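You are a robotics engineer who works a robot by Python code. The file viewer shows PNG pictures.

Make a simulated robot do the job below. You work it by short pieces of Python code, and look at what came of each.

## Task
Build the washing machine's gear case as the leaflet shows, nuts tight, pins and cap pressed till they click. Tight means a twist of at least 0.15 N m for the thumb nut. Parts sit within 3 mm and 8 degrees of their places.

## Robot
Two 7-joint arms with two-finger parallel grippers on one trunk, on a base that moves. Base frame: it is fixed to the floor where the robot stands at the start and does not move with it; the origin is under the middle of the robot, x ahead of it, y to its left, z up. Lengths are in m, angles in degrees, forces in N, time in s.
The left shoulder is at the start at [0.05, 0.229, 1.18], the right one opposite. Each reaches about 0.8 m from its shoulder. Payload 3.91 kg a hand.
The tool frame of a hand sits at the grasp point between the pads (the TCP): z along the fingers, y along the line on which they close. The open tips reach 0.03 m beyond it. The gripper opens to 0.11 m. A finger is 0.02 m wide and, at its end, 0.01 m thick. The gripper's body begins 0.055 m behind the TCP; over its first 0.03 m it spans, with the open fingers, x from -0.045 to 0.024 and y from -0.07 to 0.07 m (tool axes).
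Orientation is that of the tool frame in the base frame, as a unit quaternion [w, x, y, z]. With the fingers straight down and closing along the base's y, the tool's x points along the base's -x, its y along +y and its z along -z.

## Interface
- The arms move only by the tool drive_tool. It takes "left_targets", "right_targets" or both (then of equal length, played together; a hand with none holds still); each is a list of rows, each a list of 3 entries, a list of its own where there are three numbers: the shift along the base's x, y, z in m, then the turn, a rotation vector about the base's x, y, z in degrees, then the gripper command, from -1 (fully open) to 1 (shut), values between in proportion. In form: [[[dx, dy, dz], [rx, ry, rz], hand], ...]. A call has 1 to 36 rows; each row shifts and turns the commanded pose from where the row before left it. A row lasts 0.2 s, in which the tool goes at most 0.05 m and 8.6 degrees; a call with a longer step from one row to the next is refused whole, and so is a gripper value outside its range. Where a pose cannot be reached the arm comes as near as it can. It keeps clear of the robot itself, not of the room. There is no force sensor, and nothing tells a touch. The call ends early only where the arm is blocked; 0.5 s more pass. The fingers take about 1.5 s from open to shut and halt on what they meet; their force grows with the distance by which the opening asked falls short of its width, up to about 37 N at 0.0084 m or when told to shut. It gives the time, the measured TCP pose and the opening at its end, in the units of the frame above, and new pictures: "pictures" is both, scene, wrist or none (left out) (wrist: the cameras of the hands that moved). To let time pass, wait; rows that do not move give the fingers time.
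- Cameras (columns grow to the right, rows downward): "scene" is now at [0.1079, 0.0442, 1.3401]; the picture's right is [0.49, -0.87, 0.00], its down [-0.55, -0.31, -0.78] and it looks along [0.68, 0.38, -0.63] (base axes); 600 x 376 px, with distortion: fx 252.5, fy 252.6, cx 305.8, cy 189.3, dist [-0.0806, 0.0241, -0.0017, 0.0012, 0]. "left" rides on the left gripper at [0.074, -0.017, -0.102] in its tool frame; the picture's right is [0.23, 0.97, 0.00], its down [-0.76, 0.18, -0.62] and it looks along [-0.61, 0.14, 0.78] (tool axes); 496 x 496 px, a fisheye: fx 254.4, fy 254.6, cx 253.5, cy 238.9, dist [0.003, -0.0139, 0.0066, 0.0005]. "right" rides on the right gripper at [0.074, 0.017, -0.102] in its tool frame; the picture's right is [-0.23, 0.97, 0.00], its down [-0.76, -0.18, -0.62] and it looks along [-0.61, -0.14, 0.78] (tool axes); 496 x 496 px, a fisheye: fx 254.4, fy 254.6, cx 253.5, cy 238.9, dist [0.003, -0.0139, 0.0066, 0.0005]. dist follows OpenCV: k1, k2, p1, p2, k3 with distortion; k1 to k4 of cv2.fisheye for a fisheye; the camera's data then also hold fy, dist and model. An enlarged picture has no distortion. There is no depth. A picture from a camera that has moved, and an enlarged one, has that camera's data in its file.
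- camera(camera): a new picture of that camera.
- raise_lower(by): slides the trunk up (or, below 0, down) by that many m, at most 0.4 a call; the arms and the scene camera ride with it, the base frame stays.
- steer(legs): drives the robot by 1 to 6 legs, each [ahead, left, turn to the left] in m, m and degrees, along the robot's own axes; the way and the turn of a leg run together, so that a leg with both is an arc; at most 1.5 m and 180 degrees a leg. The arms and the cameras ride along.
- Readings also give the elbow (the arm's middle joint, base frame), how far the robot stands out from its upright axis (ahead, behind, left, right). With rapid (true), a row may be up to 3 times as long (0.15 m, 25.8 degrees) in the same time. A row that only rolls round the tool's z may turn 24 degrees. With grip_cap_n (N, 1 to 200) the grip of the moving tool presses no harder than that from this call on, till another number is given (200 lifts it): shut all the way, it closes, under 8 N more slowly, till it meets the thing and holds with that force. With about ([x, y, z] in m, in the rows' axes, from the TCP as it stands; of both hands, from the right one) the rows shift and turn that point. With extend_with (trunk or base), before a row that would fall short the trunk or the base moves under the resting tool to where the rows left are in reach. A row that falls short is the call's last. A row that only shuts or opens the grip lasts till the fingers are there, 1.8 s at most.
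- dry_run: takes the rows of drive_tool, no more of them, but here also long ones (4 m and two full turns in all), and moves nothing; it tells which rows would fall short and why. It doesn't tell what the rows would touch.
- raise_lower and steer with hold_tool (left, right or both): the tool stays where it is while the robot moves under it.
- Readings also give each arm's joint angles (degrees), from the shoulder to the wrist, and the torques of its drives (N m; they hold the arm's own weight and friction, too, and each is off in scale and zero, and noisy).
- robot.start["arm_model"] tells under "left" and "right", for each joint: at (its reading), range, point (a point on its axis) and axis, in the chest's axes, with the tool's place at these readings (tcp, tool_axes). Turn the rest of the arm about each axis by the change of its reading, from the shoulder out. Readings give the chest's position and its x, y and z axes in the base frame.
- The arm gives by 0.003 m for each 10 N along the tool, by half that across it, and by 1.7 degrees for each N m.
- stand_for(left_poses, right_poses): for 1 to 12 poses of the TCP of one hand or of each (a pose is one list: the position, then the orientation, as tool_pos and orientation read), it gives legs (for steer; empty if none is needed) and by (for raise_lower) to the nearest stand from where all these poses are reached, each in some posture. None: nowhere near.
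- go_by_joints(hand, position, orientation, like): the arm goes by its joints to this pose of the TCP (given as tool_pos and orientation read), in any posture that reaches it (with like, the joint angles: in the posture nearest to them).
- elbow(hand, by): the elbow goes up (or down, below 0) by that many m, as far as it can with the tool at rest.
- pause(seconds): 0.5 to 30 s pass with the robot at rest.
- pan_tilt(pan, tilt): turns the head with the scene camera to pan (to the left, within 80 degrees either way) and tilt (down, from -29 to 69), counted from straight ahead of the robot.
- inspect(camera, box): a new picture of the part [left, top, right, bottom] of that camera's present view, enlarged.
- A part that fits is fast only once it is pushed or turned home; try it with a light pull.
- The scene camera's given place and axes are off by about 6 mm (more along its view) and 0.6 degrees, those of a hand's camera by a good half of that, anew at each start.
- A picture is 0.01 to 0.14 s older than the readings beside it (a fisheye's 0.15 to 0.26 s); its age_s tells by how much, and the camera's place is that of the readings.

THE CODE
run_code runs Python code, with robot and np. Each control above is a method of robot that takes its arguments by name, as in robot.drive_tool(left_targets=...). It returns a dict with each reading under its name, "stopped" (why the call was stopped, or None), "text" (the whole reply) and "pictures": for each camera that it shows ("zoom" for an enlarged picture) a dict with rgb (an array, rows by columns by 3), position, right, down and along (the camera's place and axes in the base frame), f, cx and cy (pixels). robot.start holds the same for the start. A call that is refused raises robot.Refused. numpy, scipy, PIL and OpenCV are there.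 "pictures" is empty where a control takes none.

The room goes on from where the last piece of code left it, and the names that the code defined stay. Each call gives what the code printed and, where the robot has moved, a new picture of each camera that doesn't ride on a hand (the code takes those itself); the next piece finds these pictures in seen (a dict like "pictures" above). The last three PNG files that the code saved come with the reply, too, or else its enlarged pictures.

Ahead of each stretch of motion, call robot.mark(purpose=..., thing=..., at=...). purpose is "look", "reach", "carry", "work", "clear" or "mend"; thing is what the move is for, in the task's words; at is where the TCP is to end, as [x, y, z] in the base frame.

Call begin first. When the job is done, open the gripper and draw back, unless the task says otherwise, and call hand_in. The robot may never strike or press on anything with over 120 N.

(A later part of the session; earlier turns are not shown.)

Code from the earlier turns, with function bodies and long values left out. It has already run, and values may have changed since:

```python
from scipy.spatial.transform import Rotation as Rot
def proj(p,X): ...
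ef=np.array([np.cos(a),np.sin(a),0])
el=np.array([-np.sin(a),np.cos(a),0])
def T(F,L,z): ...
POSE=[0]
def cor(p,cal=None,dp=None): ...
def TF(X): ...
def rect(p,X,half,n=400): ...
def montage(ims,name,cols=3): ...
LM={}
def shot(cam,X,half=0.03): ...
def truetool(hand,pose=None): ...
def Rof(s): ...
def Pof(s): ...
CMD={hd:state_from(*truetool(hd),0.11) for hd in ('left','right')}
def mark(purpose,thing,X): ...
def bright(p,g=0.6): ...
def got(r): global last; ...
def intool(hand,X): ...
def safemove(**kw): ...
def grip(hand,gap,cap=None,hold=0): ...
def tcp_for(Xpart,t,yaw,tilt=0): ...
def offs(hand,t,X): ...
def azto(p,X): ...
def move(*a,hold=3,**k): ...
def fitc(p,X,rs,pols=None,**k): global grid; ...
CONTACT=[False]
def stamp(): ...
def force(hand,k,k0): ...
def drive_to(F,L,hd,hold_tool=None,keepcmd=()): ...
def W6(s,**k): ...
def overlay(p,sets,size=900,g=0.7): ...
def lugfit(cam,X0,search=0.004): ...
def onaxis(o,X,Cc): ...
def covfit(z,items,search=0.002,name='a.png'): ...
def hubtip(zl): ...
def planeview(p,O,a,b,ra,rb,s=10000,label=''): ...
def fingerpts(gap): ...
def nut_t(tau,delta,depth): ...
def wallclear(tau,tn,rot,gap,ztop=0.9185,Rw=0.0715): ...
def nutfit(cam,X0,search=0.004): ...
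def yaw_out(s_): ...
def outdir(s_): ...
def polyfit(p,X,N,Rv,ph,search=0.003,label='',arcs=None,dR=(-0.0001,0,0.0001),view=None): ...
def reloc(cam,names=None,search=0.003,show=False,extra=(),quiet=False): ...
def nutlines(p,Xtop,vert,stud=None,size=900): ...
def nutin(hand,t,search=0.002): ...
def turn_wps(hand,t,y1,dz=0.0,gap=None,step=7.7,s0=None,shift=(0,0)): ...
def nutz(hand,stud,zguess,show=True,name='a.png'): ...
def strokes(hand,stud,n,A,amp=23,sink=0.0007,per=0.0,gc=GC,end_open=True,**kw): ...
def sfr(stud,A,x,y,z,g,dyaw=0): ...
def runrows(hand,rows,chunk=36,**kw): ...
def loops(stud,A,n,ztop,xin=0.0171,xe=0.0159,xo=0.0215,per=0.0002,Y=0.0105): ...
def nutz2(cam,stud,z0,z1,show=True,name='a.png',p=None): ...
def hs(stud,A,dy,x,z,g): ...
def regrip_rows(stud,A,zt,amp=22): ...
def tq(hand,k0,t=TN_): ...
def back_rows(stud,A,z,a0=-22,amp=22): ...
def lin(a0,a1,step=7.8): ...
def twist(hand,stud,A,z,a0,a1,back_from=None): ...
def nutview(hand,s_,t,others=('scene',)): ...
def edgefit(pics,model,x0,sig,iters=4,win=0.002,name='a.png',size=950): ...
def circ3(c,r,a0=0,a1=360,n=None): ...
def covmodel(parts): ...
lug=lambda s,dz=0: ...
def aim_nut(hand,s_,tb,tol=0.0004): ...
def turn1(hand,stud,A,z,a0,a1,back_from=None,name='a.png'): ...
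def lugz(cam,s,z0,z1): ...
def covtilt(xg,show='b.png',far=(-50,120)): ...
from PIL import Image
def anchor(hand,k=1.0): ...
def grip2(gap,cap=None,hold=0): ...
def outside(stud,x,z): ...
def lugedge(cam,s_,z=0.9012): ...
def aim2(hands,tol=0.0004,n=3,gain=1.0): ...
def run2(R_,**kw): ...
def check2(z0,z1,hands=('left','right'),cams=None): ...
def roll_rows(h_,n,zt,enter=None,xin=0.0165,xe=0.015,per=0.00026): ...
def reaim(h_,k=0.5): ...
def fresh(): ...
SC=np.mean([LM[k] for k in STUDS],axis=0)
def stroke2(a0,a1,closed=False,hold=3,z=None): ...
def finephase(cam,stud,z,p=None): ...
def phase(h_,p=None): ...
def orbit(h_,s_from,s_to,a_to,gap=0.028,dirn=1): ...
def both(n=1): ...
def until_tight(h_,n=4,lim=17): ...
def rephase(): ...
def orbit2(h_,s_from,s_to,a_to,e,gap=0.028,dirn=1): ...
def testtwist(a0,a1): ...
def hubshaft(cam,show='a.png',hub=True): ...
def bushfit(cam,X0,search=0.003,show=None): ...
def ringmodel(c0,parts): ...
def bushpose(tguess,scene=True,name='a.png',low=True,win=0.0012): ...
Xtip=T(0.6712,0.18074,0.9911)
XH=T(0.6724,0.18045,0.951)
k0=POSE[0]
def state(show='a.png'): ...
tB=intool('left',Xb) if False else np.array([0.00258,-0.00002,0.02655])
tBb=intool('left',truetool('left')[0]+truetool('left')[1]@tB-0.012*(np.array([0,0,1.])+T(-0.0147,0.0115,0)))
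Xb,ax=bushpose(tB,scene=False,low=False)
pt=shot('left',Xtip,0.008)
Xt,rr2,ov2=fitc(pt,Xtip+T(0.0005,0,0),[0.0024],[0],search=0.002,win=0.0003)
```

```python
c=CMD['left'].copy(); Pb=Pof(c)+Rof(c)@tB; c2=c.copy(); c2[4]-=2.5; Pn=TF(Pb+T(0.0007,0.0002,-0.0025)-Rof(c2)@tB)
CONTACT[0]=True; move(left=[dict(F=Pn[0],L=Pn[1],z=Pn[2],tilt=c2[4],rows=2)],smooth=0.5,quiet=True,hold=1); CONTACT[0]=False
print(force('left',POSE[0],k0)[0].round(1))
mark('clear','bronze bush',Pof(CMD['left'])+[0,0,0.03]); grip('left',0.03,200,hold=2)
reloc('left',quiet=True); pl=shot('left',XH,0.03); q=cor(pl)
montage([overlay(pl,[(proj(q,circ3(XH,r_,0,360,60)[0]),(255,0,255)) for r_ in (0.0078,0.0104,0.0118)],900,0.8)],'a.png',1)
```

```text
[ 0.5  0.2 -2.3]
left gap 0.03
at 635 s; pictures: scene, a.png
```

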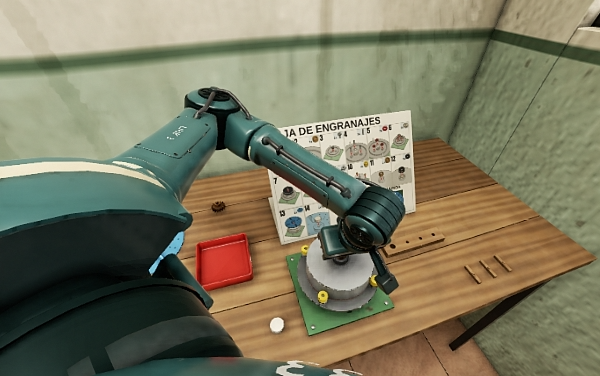

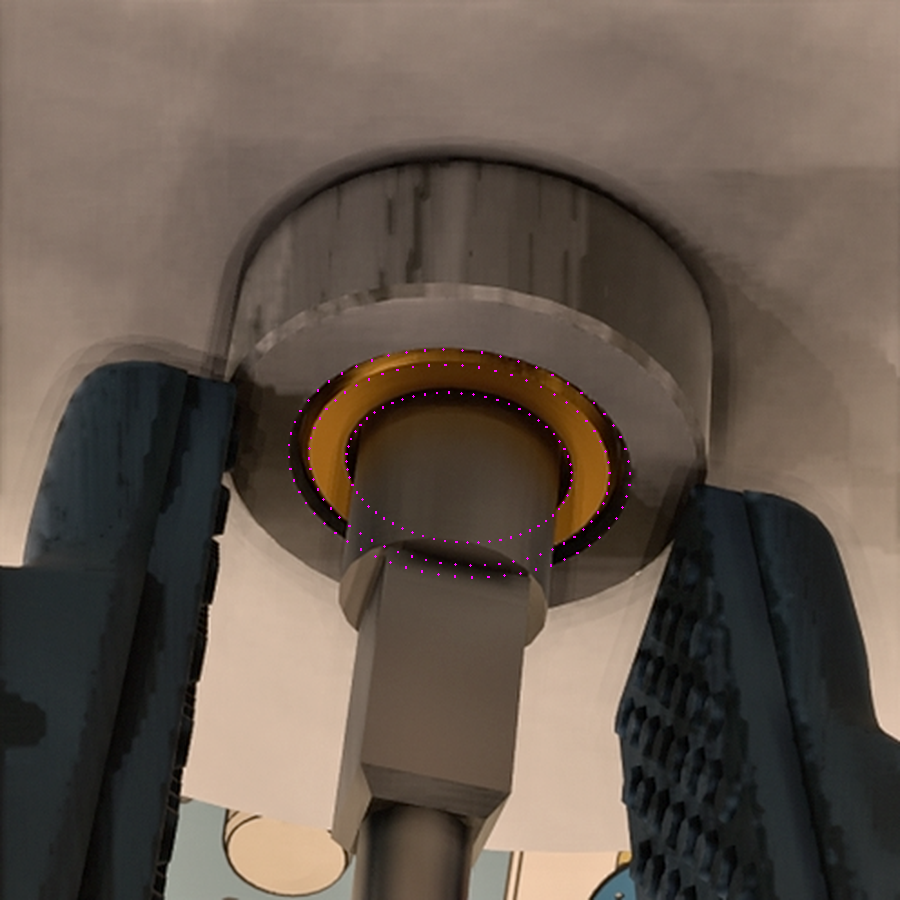

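```python
PSQ=shot('left',np.r_[SC[:2],0.975],0.022)   # kept for measuring the square
anchor('left',0.5)
safemove(left=[dict(dz=0.045,gap=0.045,v=0.025),dict(F=0.70,L=0.20,z=1.045,tilt=0,yaw=-20,roll=0)],hold=0)
mark('reach','seal',T(0.88,0.80,0.872))
r=drive_to(0.31,0.39,-18)
r=robot.pan_tilt(pan=12,tilt=48); got(r); stamp(); reloc('scene')
p=shot('scene',LM['seal'],0.03); Image.fromarray(rect(bright(p,0.6),LM['seal'],0.025,700)).save('a.png'); montage([overlay(p,[],800,0.6)],'b.png',1)
```

```text
left anchored by [ 0.26 -1.3   2.24]
11 rows: every row is in reach
left cmd [  0.7     0.2     1.045 -20.      0.      0.      0.045] | meas-cmd mm [-0.5  0.5  0.8] deg [ 0.  -0.2 -0.5] gap 0.0448 q [87, 62, -90, 125, 87, -88, 102]
leg [ 0.006 -0.009 42.1  ]
[] None stand [0.3067 0.388  0.    ] -17.299999999999997 t 639.1
left cmd [ 0.7301  0.5085  1.0453 23.2223  0.      0.      0.045 ] | meas-cmd mm [0. 0. 0.] deg [ 0.  -0.  -0.4] gap 0.0448 q [87, 62, -90, 125, 87, -88, 103]
right cmd [ 0.4965  0.0251  1.0406 13.3219  0.      0.      0.045 ] | meas-cmd mm [0. 0. 0.] deg [ 0.  -0.1 -0.4] gap 0.0452 q [72, 83, -77, 140, 85, -89, 27]
elbows [0.6571 0.8029 1.2429] [ 0.2537 -0.1481  1.2393]
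scene [('kFR', 0.01), ('kBL', 0.0), ('sFL', 0.01)] dp [-0.1  0.  -0.1] [-0.01  0.01  0.02]
at 640 s; pictures: scene, a.png, b.png
```

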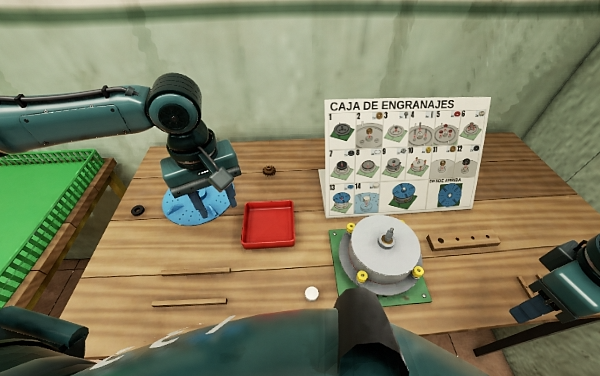

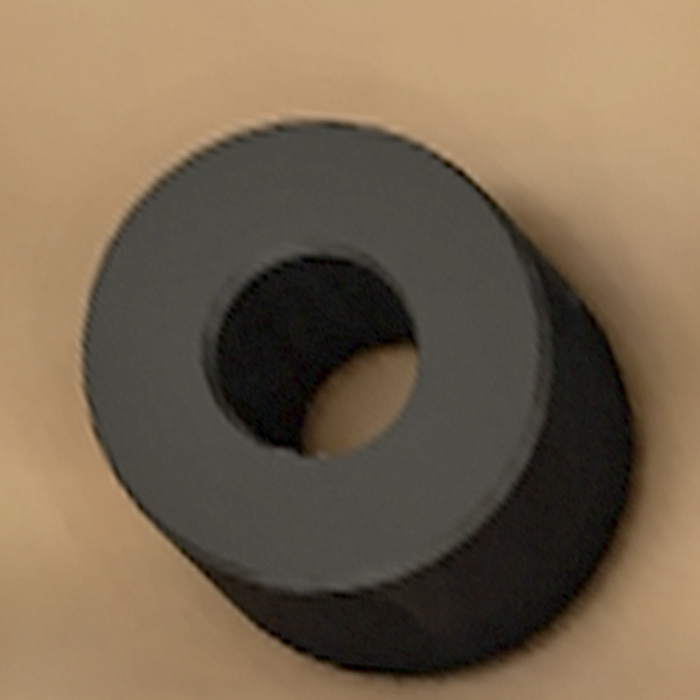

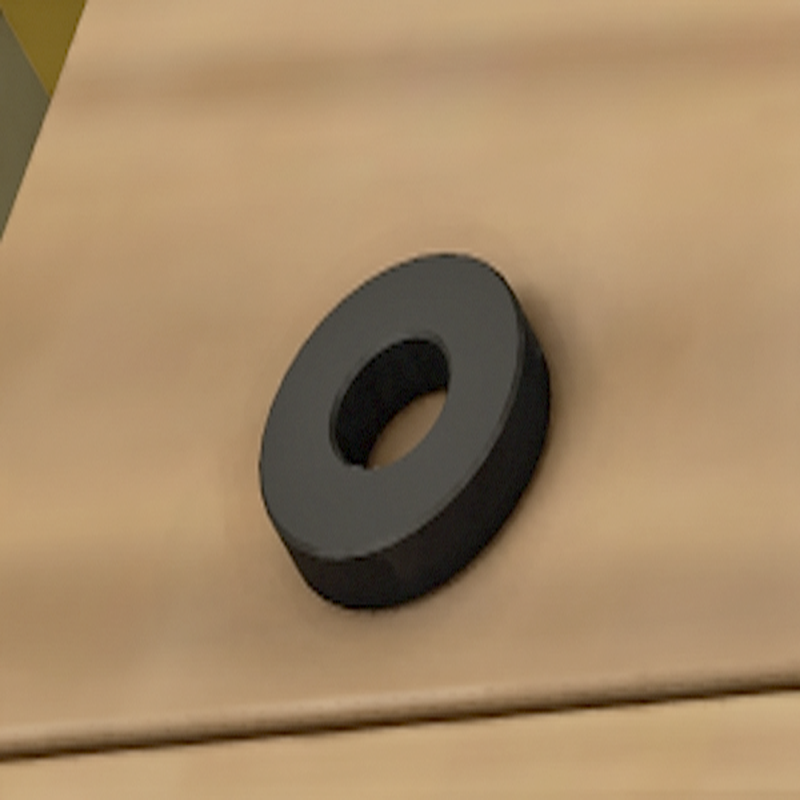

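```python
Xs,rr,ov=fitc(p,T(0.8811,0.8042,0.848),[0.0075,0.0167],[0,0],search=0.003,win=0.0006); print(TF(Xs),rr); gs=TF(Xs)
safemove(left=[dict(F=gs[0]-0.015,L=gs[1]-0.03,z=0.94,yaw=5,gap=0.048),dict(F=gs[0],L=gs[1],z=0.905,yaw=0,v=0.02),dict(z=0.884,v=0.012)],smooth=1.5)
def sealpose(c0,scene=False,name='a.png',low=True,win=0.0015,H=0.008,hand='left',fixz=False):
    pl=shot(hand,c0-[0,0,0.003],0.025); a=azto(pl,c0)
    parts=[(0,0,0.0078,a+100,a+260),(0,-0.0005,0.0073,a+110,a+250),(0,-0.0003,0.00745,a-60,a+60),(0,-0.0003,0.0167,a+140,a+220),(0,-0.0006,0.017,a-40,a+40)]; pics=[pl]
    if low: parts+=[(0,-H+0.0006,0.017,a-45,a+45)]
    if scene: ps=shot('scene',c0-[0,0,0.004],0.028); b=azto(ps,c0); parts+=[(1,-H+0.0006,0.017,b-60,b+60)]; pics+=[ps]
    x=edgefit(pics,ringmodel(c0,parts),np.zeros(5),np.array([.001,.001,1e-5 if fixz else .001,.02,.02]),win=win,name=name,size=800); X=c0+x[:3]; ax=Rot.from_rotvec([x[3],x[4],0]).as_matrix()[:,2]
    print('seal top',(TF(X)*1000).round(2),'in tool',(intool(hand,X)*1000).round(2),'axis lean deg',np.degrees(TF(ax)[:2]).round(2)); return X,ax
Xs2,ax=sealpose(Xs); print((TF(truetool('left')[0])*1000).round(2))
```

```text
[0.8812 0.8041 0.848 ] [0.0073 0.0169]
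17 rows: every row is in reach
left cmd [0.8812 0.8041 0.884  0.     0.     0.     0.048 ] | meas-cmd mm [ 0.1  1.3 -1. ] deg [-0.4 -0.2 -0.4] gap 0.0479 q [68, 71, -95, 66, 95, -63, 10]
edges 160 median mm 0.062
seal top [882.34 804.22 850.05] in tool [-1.14 -0.11 33.67] axis lean deg [ 1.66 -0.04]
[881.26 804.46 883.72]
at 644 s; pictures: scene, a.png
```

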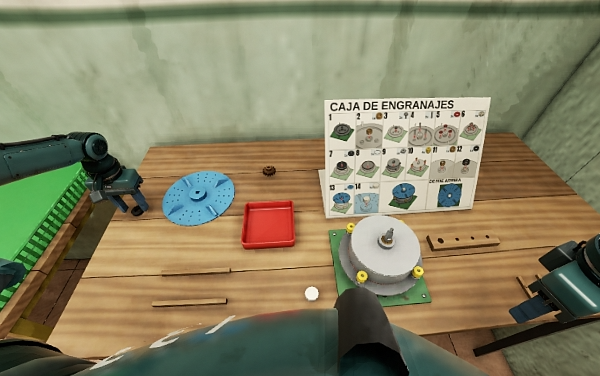

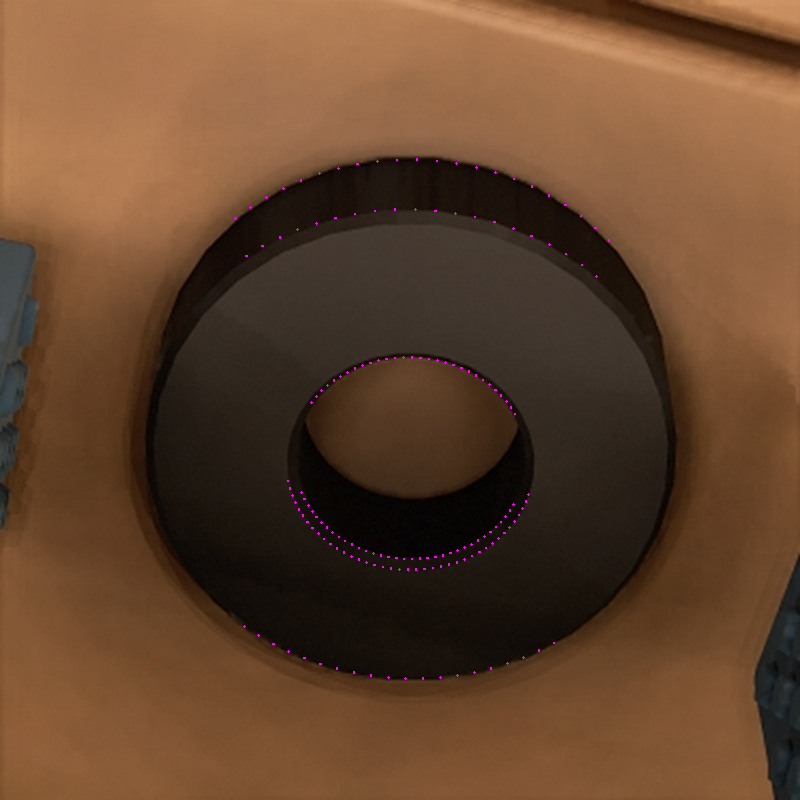

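```python
move(left=[dict(dF=0.0015,dz=-0.012,v=0.007,gap=0.043)],smooth=1,hold=1,quiet=True)
grip('left',0,15,hold=1)
P_,R__=truetool('left'); Xs3,ax=sealpose(P_+R__@np.array([0,0,0.0225]),scene=True); tS=intool('left',Xs3)
```

```text
left gap 0.0324 
edges 151 median mm 0.068
seal top [881.93 803.65 849.99] in tool [ 0.8  -0.25 21.72] axis lean deg [1.86 0.77]
at 647 s; pictures: scene, a.png
```

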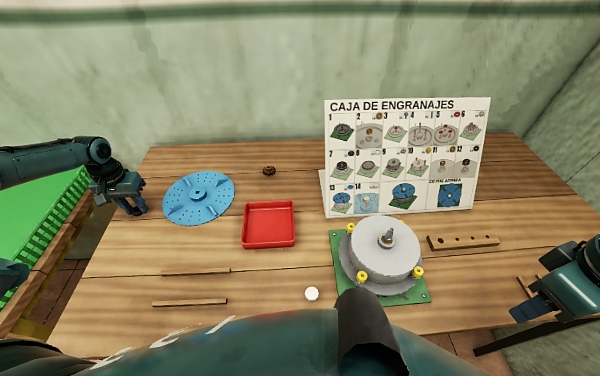

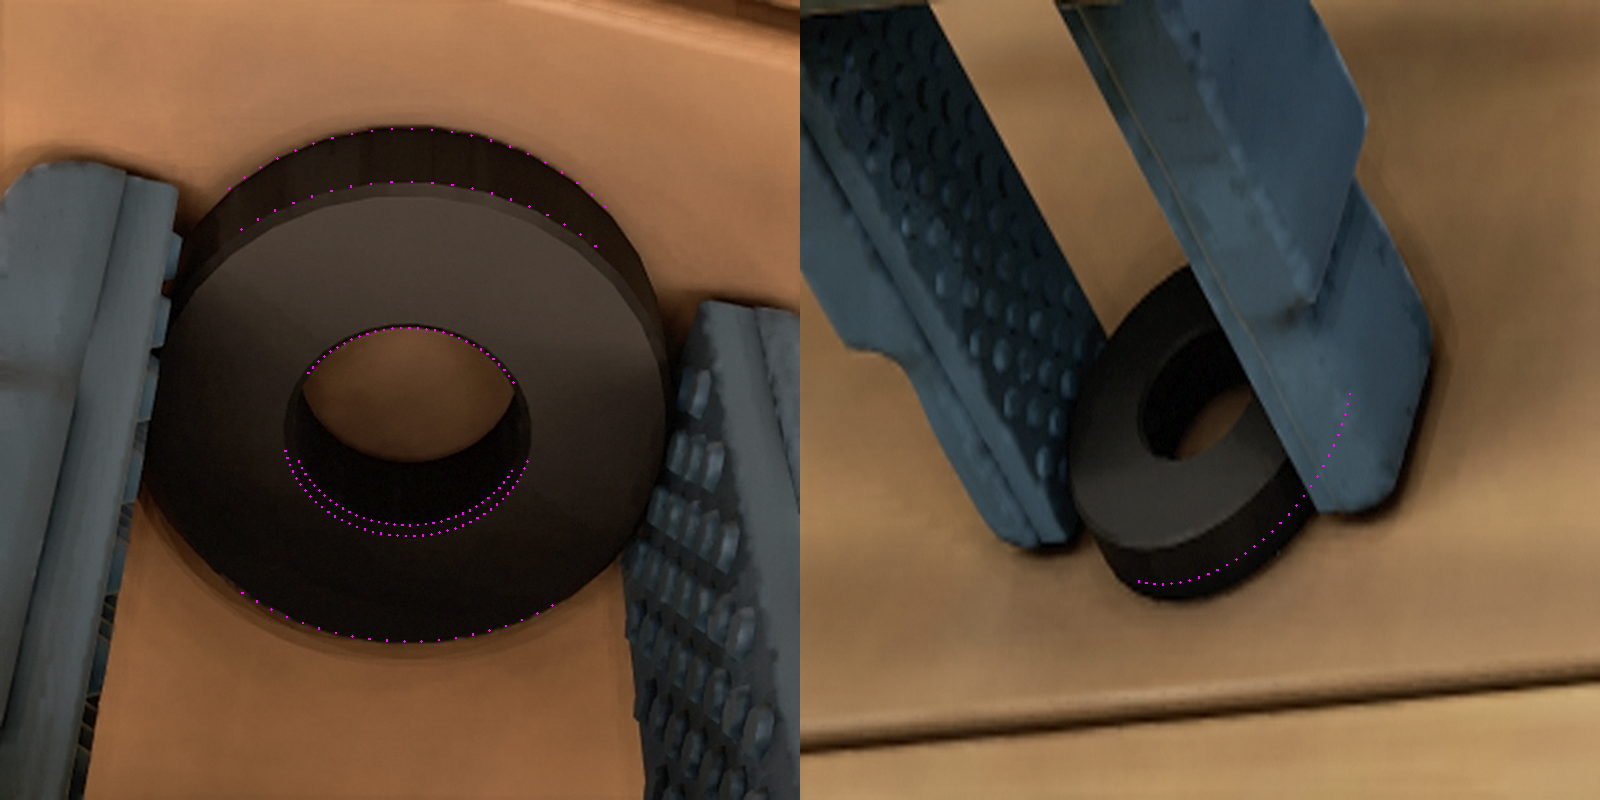

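```python
tS=np.array([0.0003,-0.0001,0.0228]); tSb=tS+[0,0,0.008]; Xtip=T(0.6720,0.1805,0.9911)
g=TF(tcp_for(np.r_[Xtip[:2],0.984],tSb,-35)); print(g)
mark('carry','seal',tcp_for(np.r_[Xtip[:2],0.951],tSb,-35))
safemove(left=[dict(dz=0.02,v=0.015),dict(F=0.85,L=0.70,z=0.97,yaw=-5),dict(F=0.71,L=0.30,z=1.045,yaw=-30),dict(F=g[0]+0.003,L=g[1]+0.01,z=1.045,yaw=-35),dict(F=g[0],L=g[1],z=g[2]+0.018,v=0.01),dict(z=g[2],v=0.008)],smooth=1.5)
reloc('left'); reloc('scene'); offs('left',tSb,np.r_[Xtip[:2],0.979])
P_,R__=truetool('left'); Xs3,ax=sealpose(P_+R__@tS,scene=True)
pt=shot('left',Xtip,0.008); Xt,rr2,ov2=fitc(pt,Xtip,[0.0024],[0],search=0.002,win=0.0003); print('tip',(TF(Xt)*1000).round(2),rr2)
```

```text
[0.6723 0.1804 1.0148]
27 rows: every row is in reach
left cmd [  0.6723   0.1804   1.0148 -35.       0.       0.       0.    ] | meas-cmd mm [ 0.6 -0.2  0. ] deg [-0.4  0.1 -0.7] gap 0.0324 q [85, -1, -93, 82, 86, -86, 66]
left [('kFL', 0.03), ('kFR', 0.07), ('sFL', 0.04), ('sFR', 0.06)] dp [ 0.  -0.1  0.1] [-0.15 -0.   -0.14]
scene [('kFR', 0.01), ('kBL', 0.01), ('sFL', 0.02)] dp [-0.3  0.  -0. ] [-0.   -0.01  0.01]
target - part (F,L,z) mm [ 0.18  0.86 -5.29] | true-cmd [-0.08 -0.64  0.29] tilt [ 0.09 -0.45]
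edges 156 median mm 0.048
seal top [671.46 179.79 993.24] in tool [ 0.67 -0.25 21.85] axis lean deg [ 1.54 -0.34]
tip [671.97 180.27 991.1 ] [0.0024]
at 652 s; pictures: scene, a.png
```

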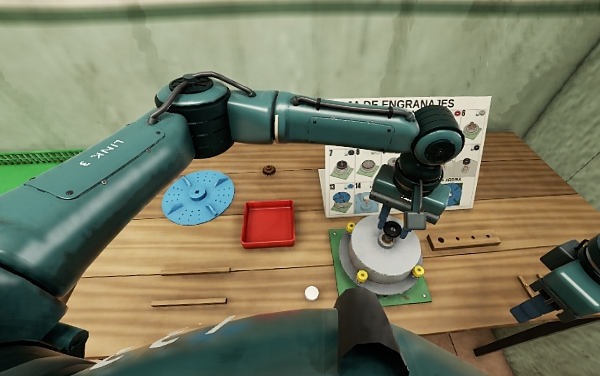

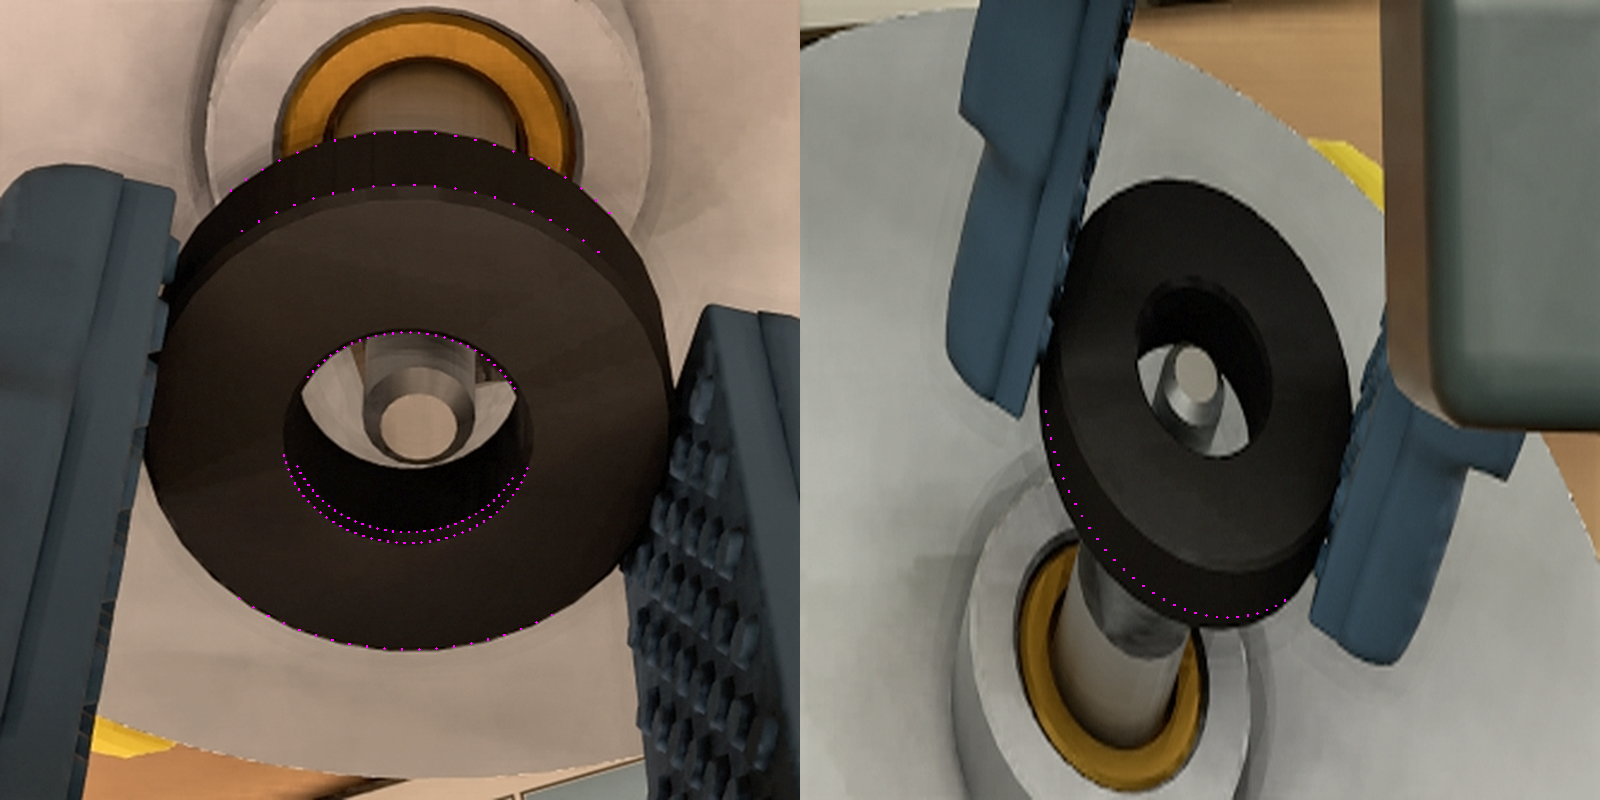

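```python
def sealmodel(c0,a,b,fix=None):
    def model(x):
        R1,r1,H,ch=(x[5:9] if fix is None else fix); Rr=Rot.from_rotvec([x[3],x[4],0]).as_matrix(); out=[]
        parts=[(0,0,r1+ch,a+90,a+270),(0,-ch,r1,a+110,a+250),(0,0,R1-ch,a+150,a+210),(0,-ch,R1,a-40,a+40),(0,0,R1-ch,a-40,a+40),(0,-H+ch,R1,a-45,a+45),(0,-H+ch,r1,a+125,a+235),(0,-ch,r1,a-55,a+55),(0,-ch,R1,a+115,a+140),(0,-ch,R1,a+220,a+245)]
        if b is not None: parts+=[(1,-H+ch,R1,b-65,b+65),(1,-ch*0.5,R1-ch*0.5,b+110,b+250),(1,-H+ch,r1,b+130,b+230),(1,-ch,r1,b-50,b+50),(1,0,R1-ch,b-50,b+50)]
        for i,dz,r,a0,a1 in parts:
            Pp,Tt=circ3([0,0,dz],r,a0,a1,int(abs(a1-a0)/4)); out.append((i,c0+x[:3]+Pp@Rr.T,Tt@Rr.T))
        return out
    return model
c0=P_+R__@np.array([0.0,-0.0001,0.023]); pl=shot('left',c0-[0,0,0.003],0.025); ps=shot('scene',c0-[0,0,0.004],0.028)
x9=edgefit([pl,ps],sealmodel(c0,azto(pl,c0),azto(ps,c0)),np.array([0,0,0,0,0,0.017,0.0073,0.008,0.0007]),np.array([.001,.001,.001,.02,.02,.0005,.0003,.0005,.0002]),win=0.0008,size=800)
print((TF(c0+x9[:3])*1000).round(2),(intool('left',c0+x9[:3])*1000).round(2),np.degrees(x9[3:5]).round(2),(x9[5:]*1000).round(2))
```

```text
edges 338 median mm 0.030
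[673.11 179.05 990.12] [-1.1   0.12 24.98] [-0.22 -0.28] [17.08  7.32  9.03  0.61]
at 652 s; pictures: a.png
```

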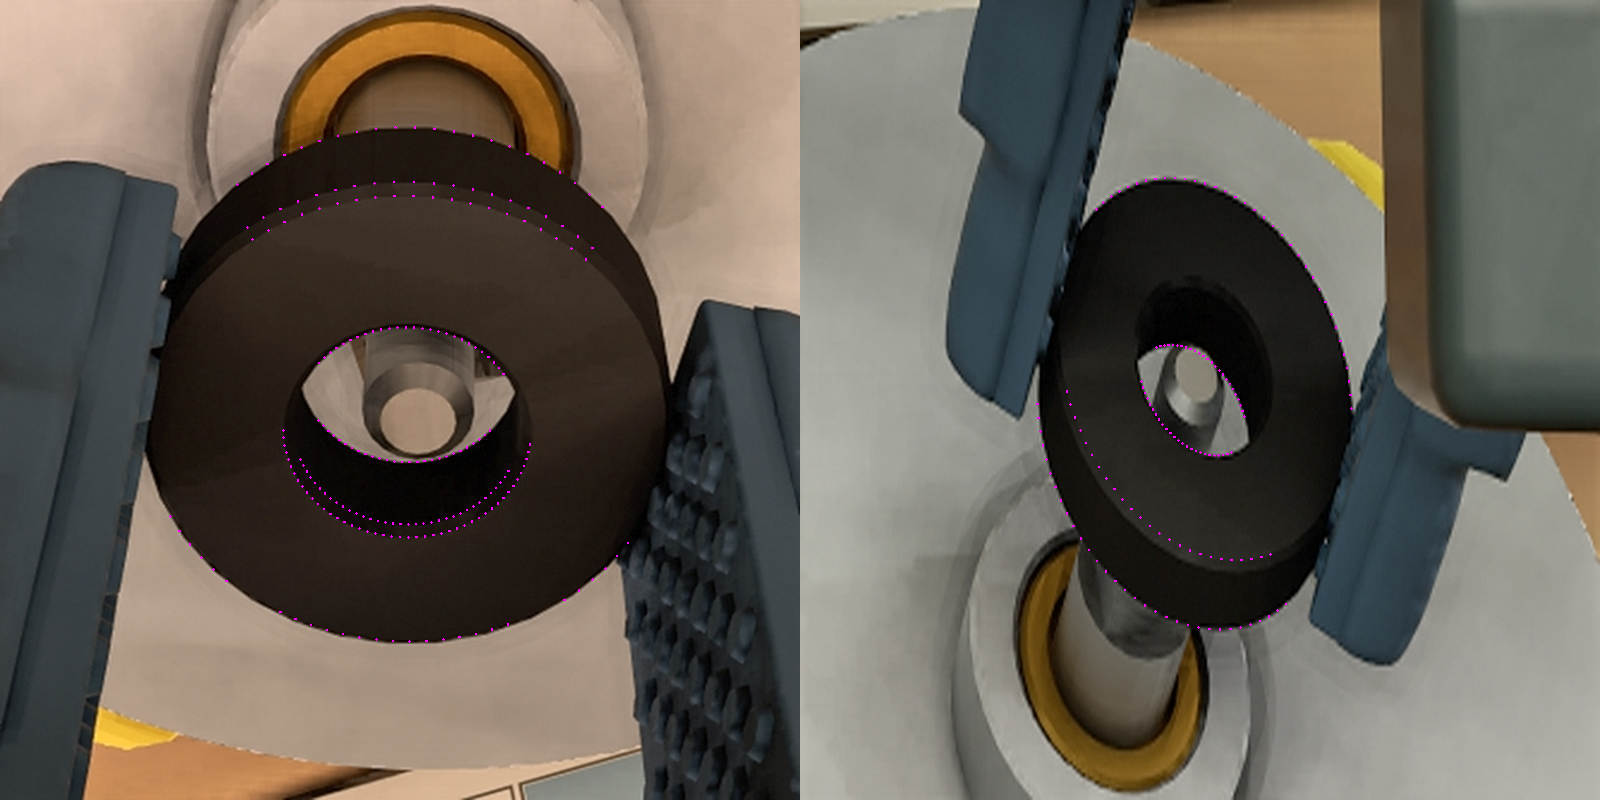

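```python
SD=(0.017,0.0073,0.009,0.0006)
def sealpose(t,scene=True,name='a.png',win=0.0008):
    P_,R__=truetool('left'); c0=P_+R__@t; pl=shot('left',c0-[0,0,0.003],0.025); pics=[pl]; b=None
    if scene: ps=shot('scene',c0-[0,0,0.004],0.028); pics+=[ps]; b=azto(ps,c0)
    x=edgefit(pics,sealmodel(c0,azto(pl,c0),b,SD),np.zeros(5),np.array([.001,.001,.001,.02,.02]),win=win,size=800,name=name); X=c0+x[:3]; ax=Rot.from_rotvec([x[3],x[4],0]).as_matrix()[:,2]
    print('seal top',(TF(X)*1000).round(2),'in tool',(intool('left',X)*1000).round(2),'lean',np.degrees(TF(ax)[:2]).round(2)); return X,ax
Xs3,ax=sealpose(np.array([-0.0008,0.0,0.0245]),name=None); tS=intool('left',Xs3); tSb=intool('left',Xs3-0.009*ax); Xtip=T(0.67197,0.18035,0.9911); XQ=np.r_[Xtip[:2],0.979]
d=offs('left',tSb,XQ)
move(left=[dict(dF=d[0],dL=d[1],dz=min(0,d[2]+0.0012),rows=2)],smooth=0,quiet=True); reloc('left',quiet=True); d=offs('left',tSb,XQ)
```

```text
edges 328 median mm 0.040
seal top [673.   179.14 990.29] in tool [-0.96  0.13 24.8 ] lean [-0.45  0.56]
target - part (F,L,z) mm [-1.1  1.3 -2.3] | true-cmd [-0.08 -0.64  0.29] tilt [ 0.09 -0.45]
target - part (F,L,z) mm [ 0.26 -0.39 -1.76] | true-cmd [-0.32 -0.25  0.85] tilt [ 0.07 -0.47]
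at 653 s; pictures: scene, 3316_zoom.png, 3317_zoom.png, 3318_zoom.png
```

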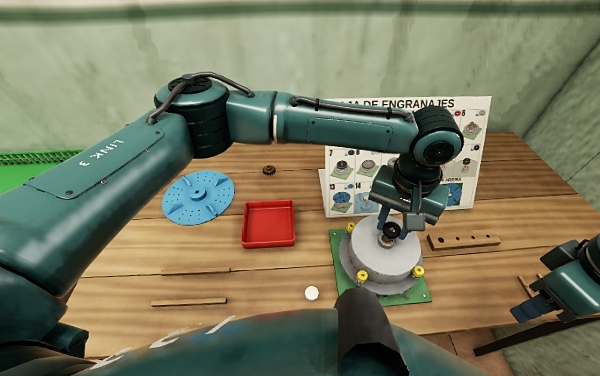

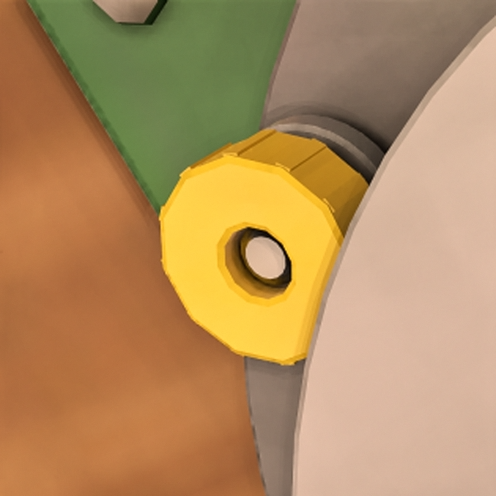

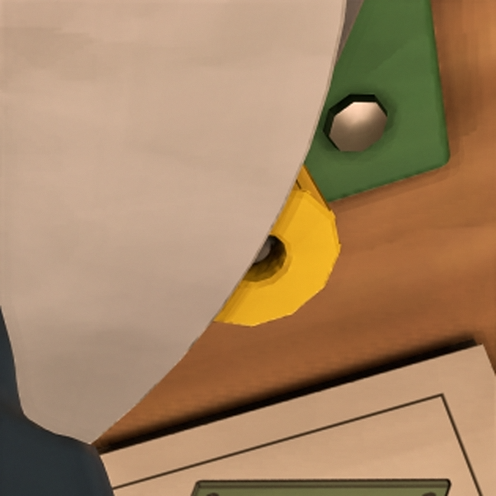

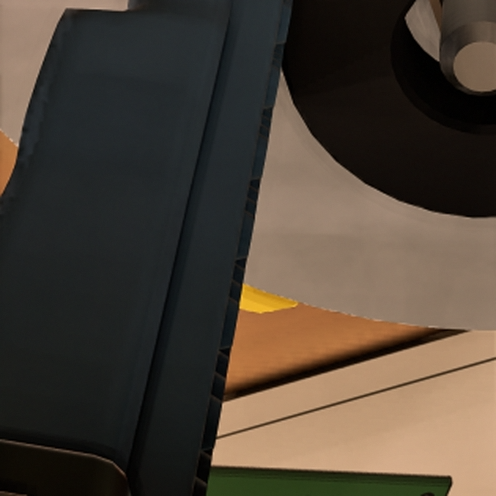

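```python
k0=POSE[0]; CONTACT[0]=True; move(left=[dict(dF=0.00015,dL=-0.0002,dz=-0.001,rows=1),dict(dz=d[2]-0.004,v=0.002)],smooth=0.5,quiet=True); CONTACT[0]=False
reloc('left',quiet=True); reloc('scene',quiet=True); d=offs('left',tSb,XQ); print(force('left',POSE[0],k0)[0].round(1)); Xs3,ax=sealpose(tS)
```

```text
target - part (F,L,z) mm [0.24 0.01 5.03] | true-cmd [-0.45 -0.36  0.82] tilt [ 0.14 -0.6 ]
[-0.5  0.7 -0.1]
edges 280 median mm 0.037
seal top [671.43 180.53 983.43] in tool [-0.72  0.06 24.34] lean [-0.28  0.53]
at 655 s; pictures: scene, a.png
```

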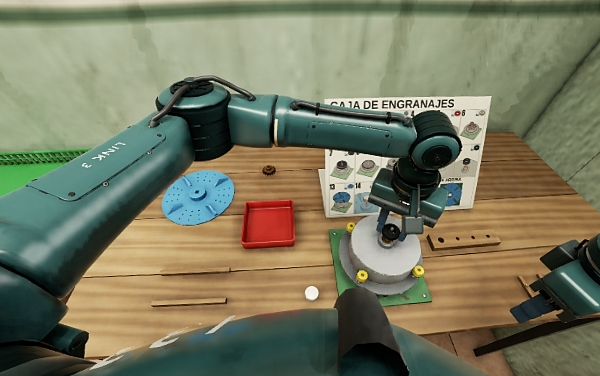

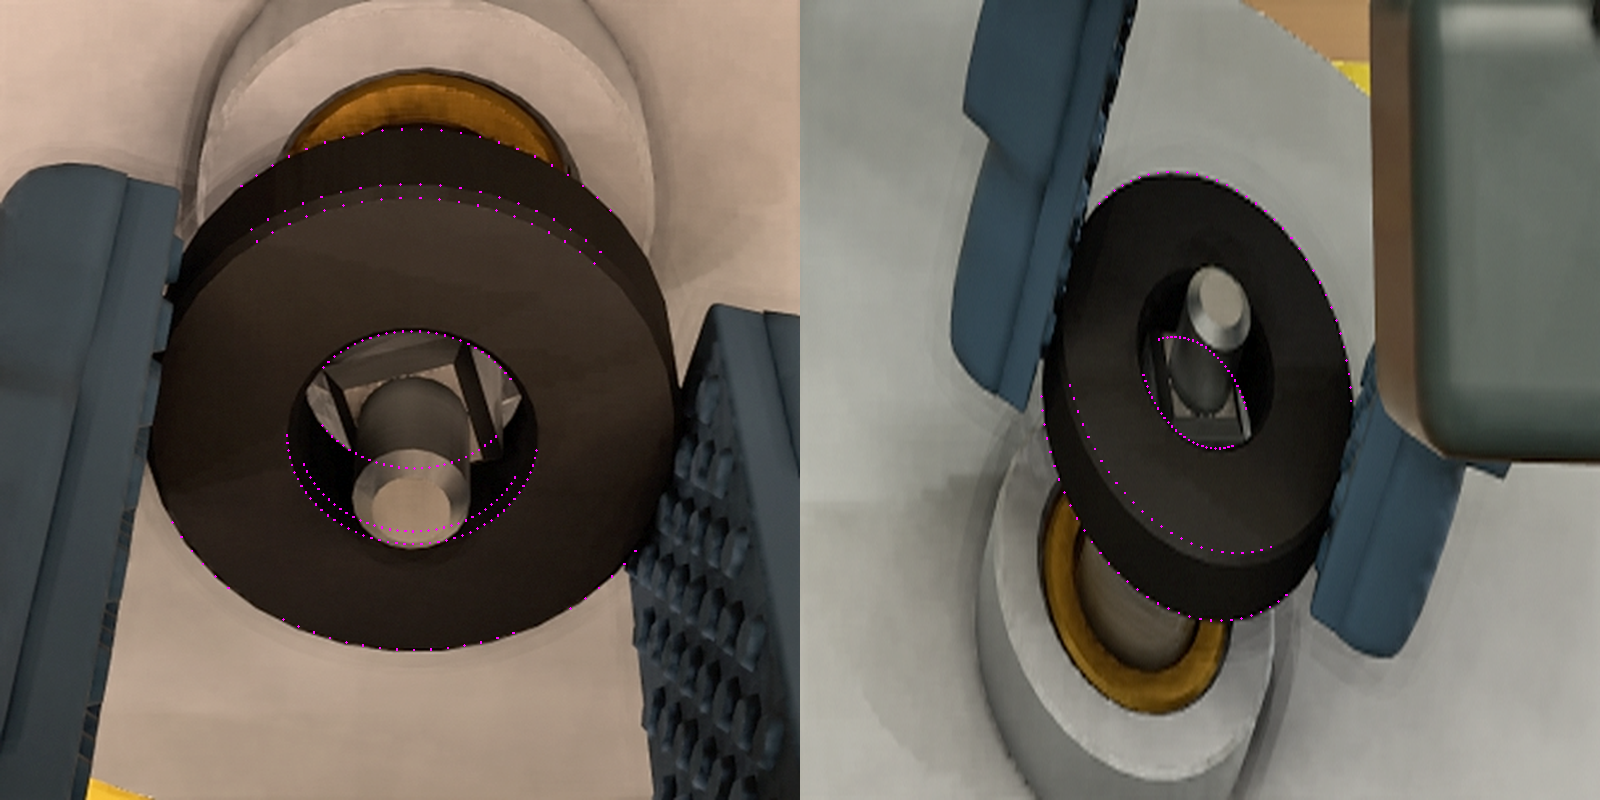

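```python
k0=POSE[0]; CONTACT[0]=True; move(left=[dict(dF=0.0004,dL=-0.0001,dz=-0.009,v=0.004),dict(dz=-0.0055,v=0.002)],smooth=1,quiet=True); CONTACT[0]=False
reloc('left',quiet=True); reloc('scene',quiet=True); d=offs('left',tSb,np.r_[Xtip[:2],0.951]); print(force('left',POSE[0],k0)[0].round(1)); Xs3,ax=sealpose(tS)
```

```text
target - part (F,L,z) mm [ -0.44  -0.76 -10.61] | true-cmd [-0.19  0.51  2.95] tilt [ 0.18 -0.58]
[ 1.6 -1.2 -6.8]
edges 249 median mm 0.080
seal top [672.15 181.25 970.87] in tool [-0.79  0.05 24.53] lean [-0.74  0.92]
at 657 s; pictures: scene, a.png
```

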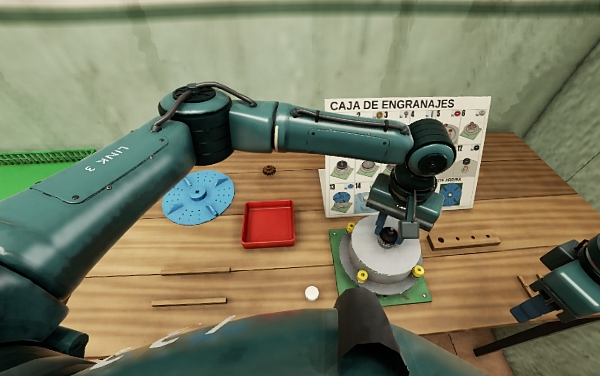

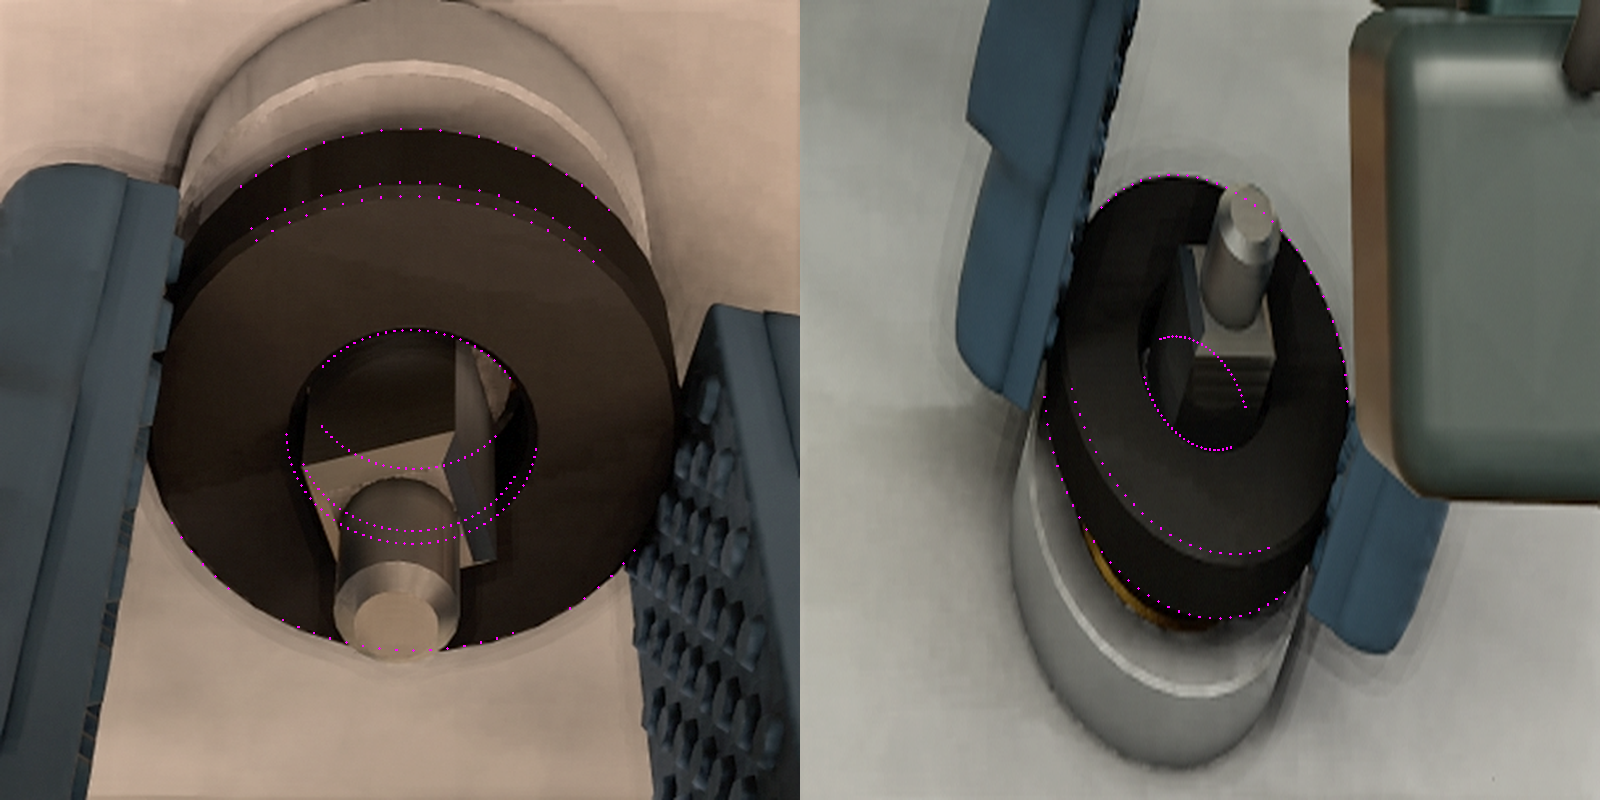

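```python
CONTACT[0]=True; move(left=[dict(dz=0.0012,dF=-0.0002,dL=-0.0006,rows=1),dict(dF=-0.0002,dL=-0.0004,rows=1),dict(dz=-0.0015,rows=1)],smooth=0,quiet=True); CONTACT[0]=False
reloc('left',quiet=True); d=offs('left',tSb,np.r_[Xtip[:2],0.951]); print(force('left',POSE[0],k0)[0].round(1))
```

```text
target - part (F,L,z) mm [ -0.55   0.19 -10.63] | true-cmd [0.26 0.5  3.27] tilt [ 0.21 -0.43]
[ 1.1 -3.3 -7.1]
at 659 s; pictures: scene, 3371_zoom.png, 3372_zoom.png, 3373_zoom.png
```

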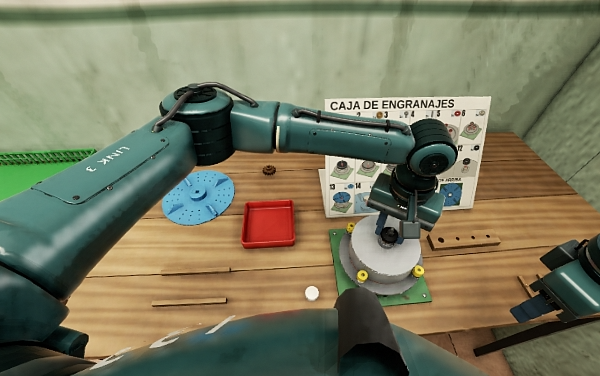

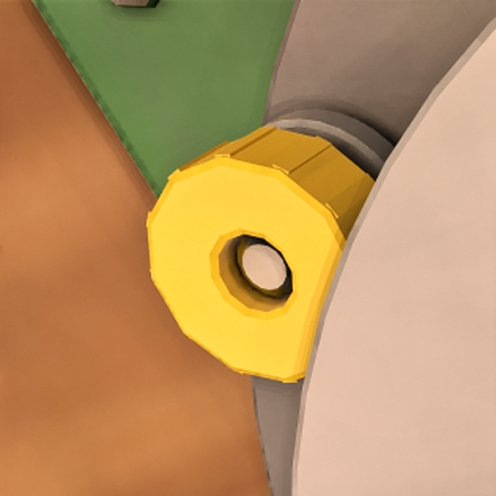

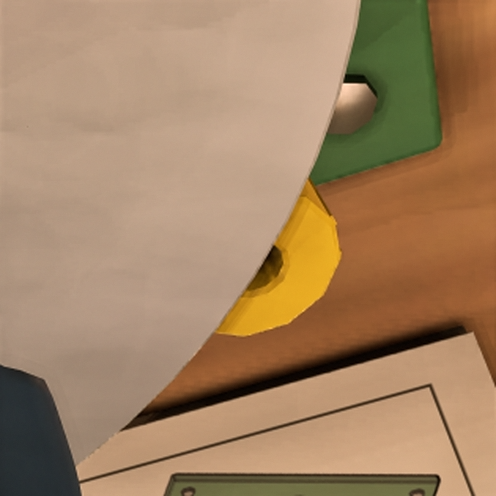

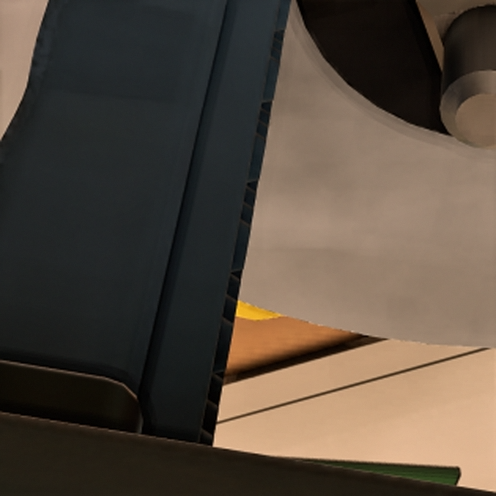

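```python
reloc('scene',quiet=True); Xs3,ax=sealpose(tS)
pt=shot('left',Xtip,0.008); Xt,rr2,ov2=fitc(pt,Xtip,[0.0024],[0],search=0.002,win=0.0003); print('tip',(TF(Xt)*1000).round(2),rr2)
pt2=shot('scene',Xtip,0.010); Xt2,rr2,ov2=fitc(pt2,Xtip,[0.0024],[0],search=0.002,win=0.0003); print('tip scene',(TF(Xt2)*1000).round(2),rr2)
q=cor(PSQ); cs=T(0.6719,0.1805,0)
sets=[(proj(q,circ3(cs+[0,0,z],0.007,0,360,50)[0]),c) for z,c in ((0.962,(255,0,0)),(0.963,(0,255,0)))]
a=np.radians(-8+45+90*np.arange(5)); 
for z,hw,c in ((0.962,0.0045,(0,255,255)),(0.976,0.0045,(255,0,255))):
    V=cs+[0,0,z]+hw*np.sqrt(2)*(np.outer(np.cos(a),ef)+np.outer(np.sin(a),el)); sets.append((proj(q,np.vstack([np.linspace(V[i],V[i+1],12) for i in range(4)])),c))
montage([overlay(PSQ,sets,1000,0.8)],'b.png',1)
```

```text
edges 235 median mm 0.057
seal top [672.14 180.38 971.17] in tool [-0.66  0.05 24.25] lean [-0.57  1.09]
tip [672.  179.9 991.1] [0.0024]
tip scene [672.09 179.84 991.1 ] [0.0025]
at 659 s; pictures: a.png, b.png
```

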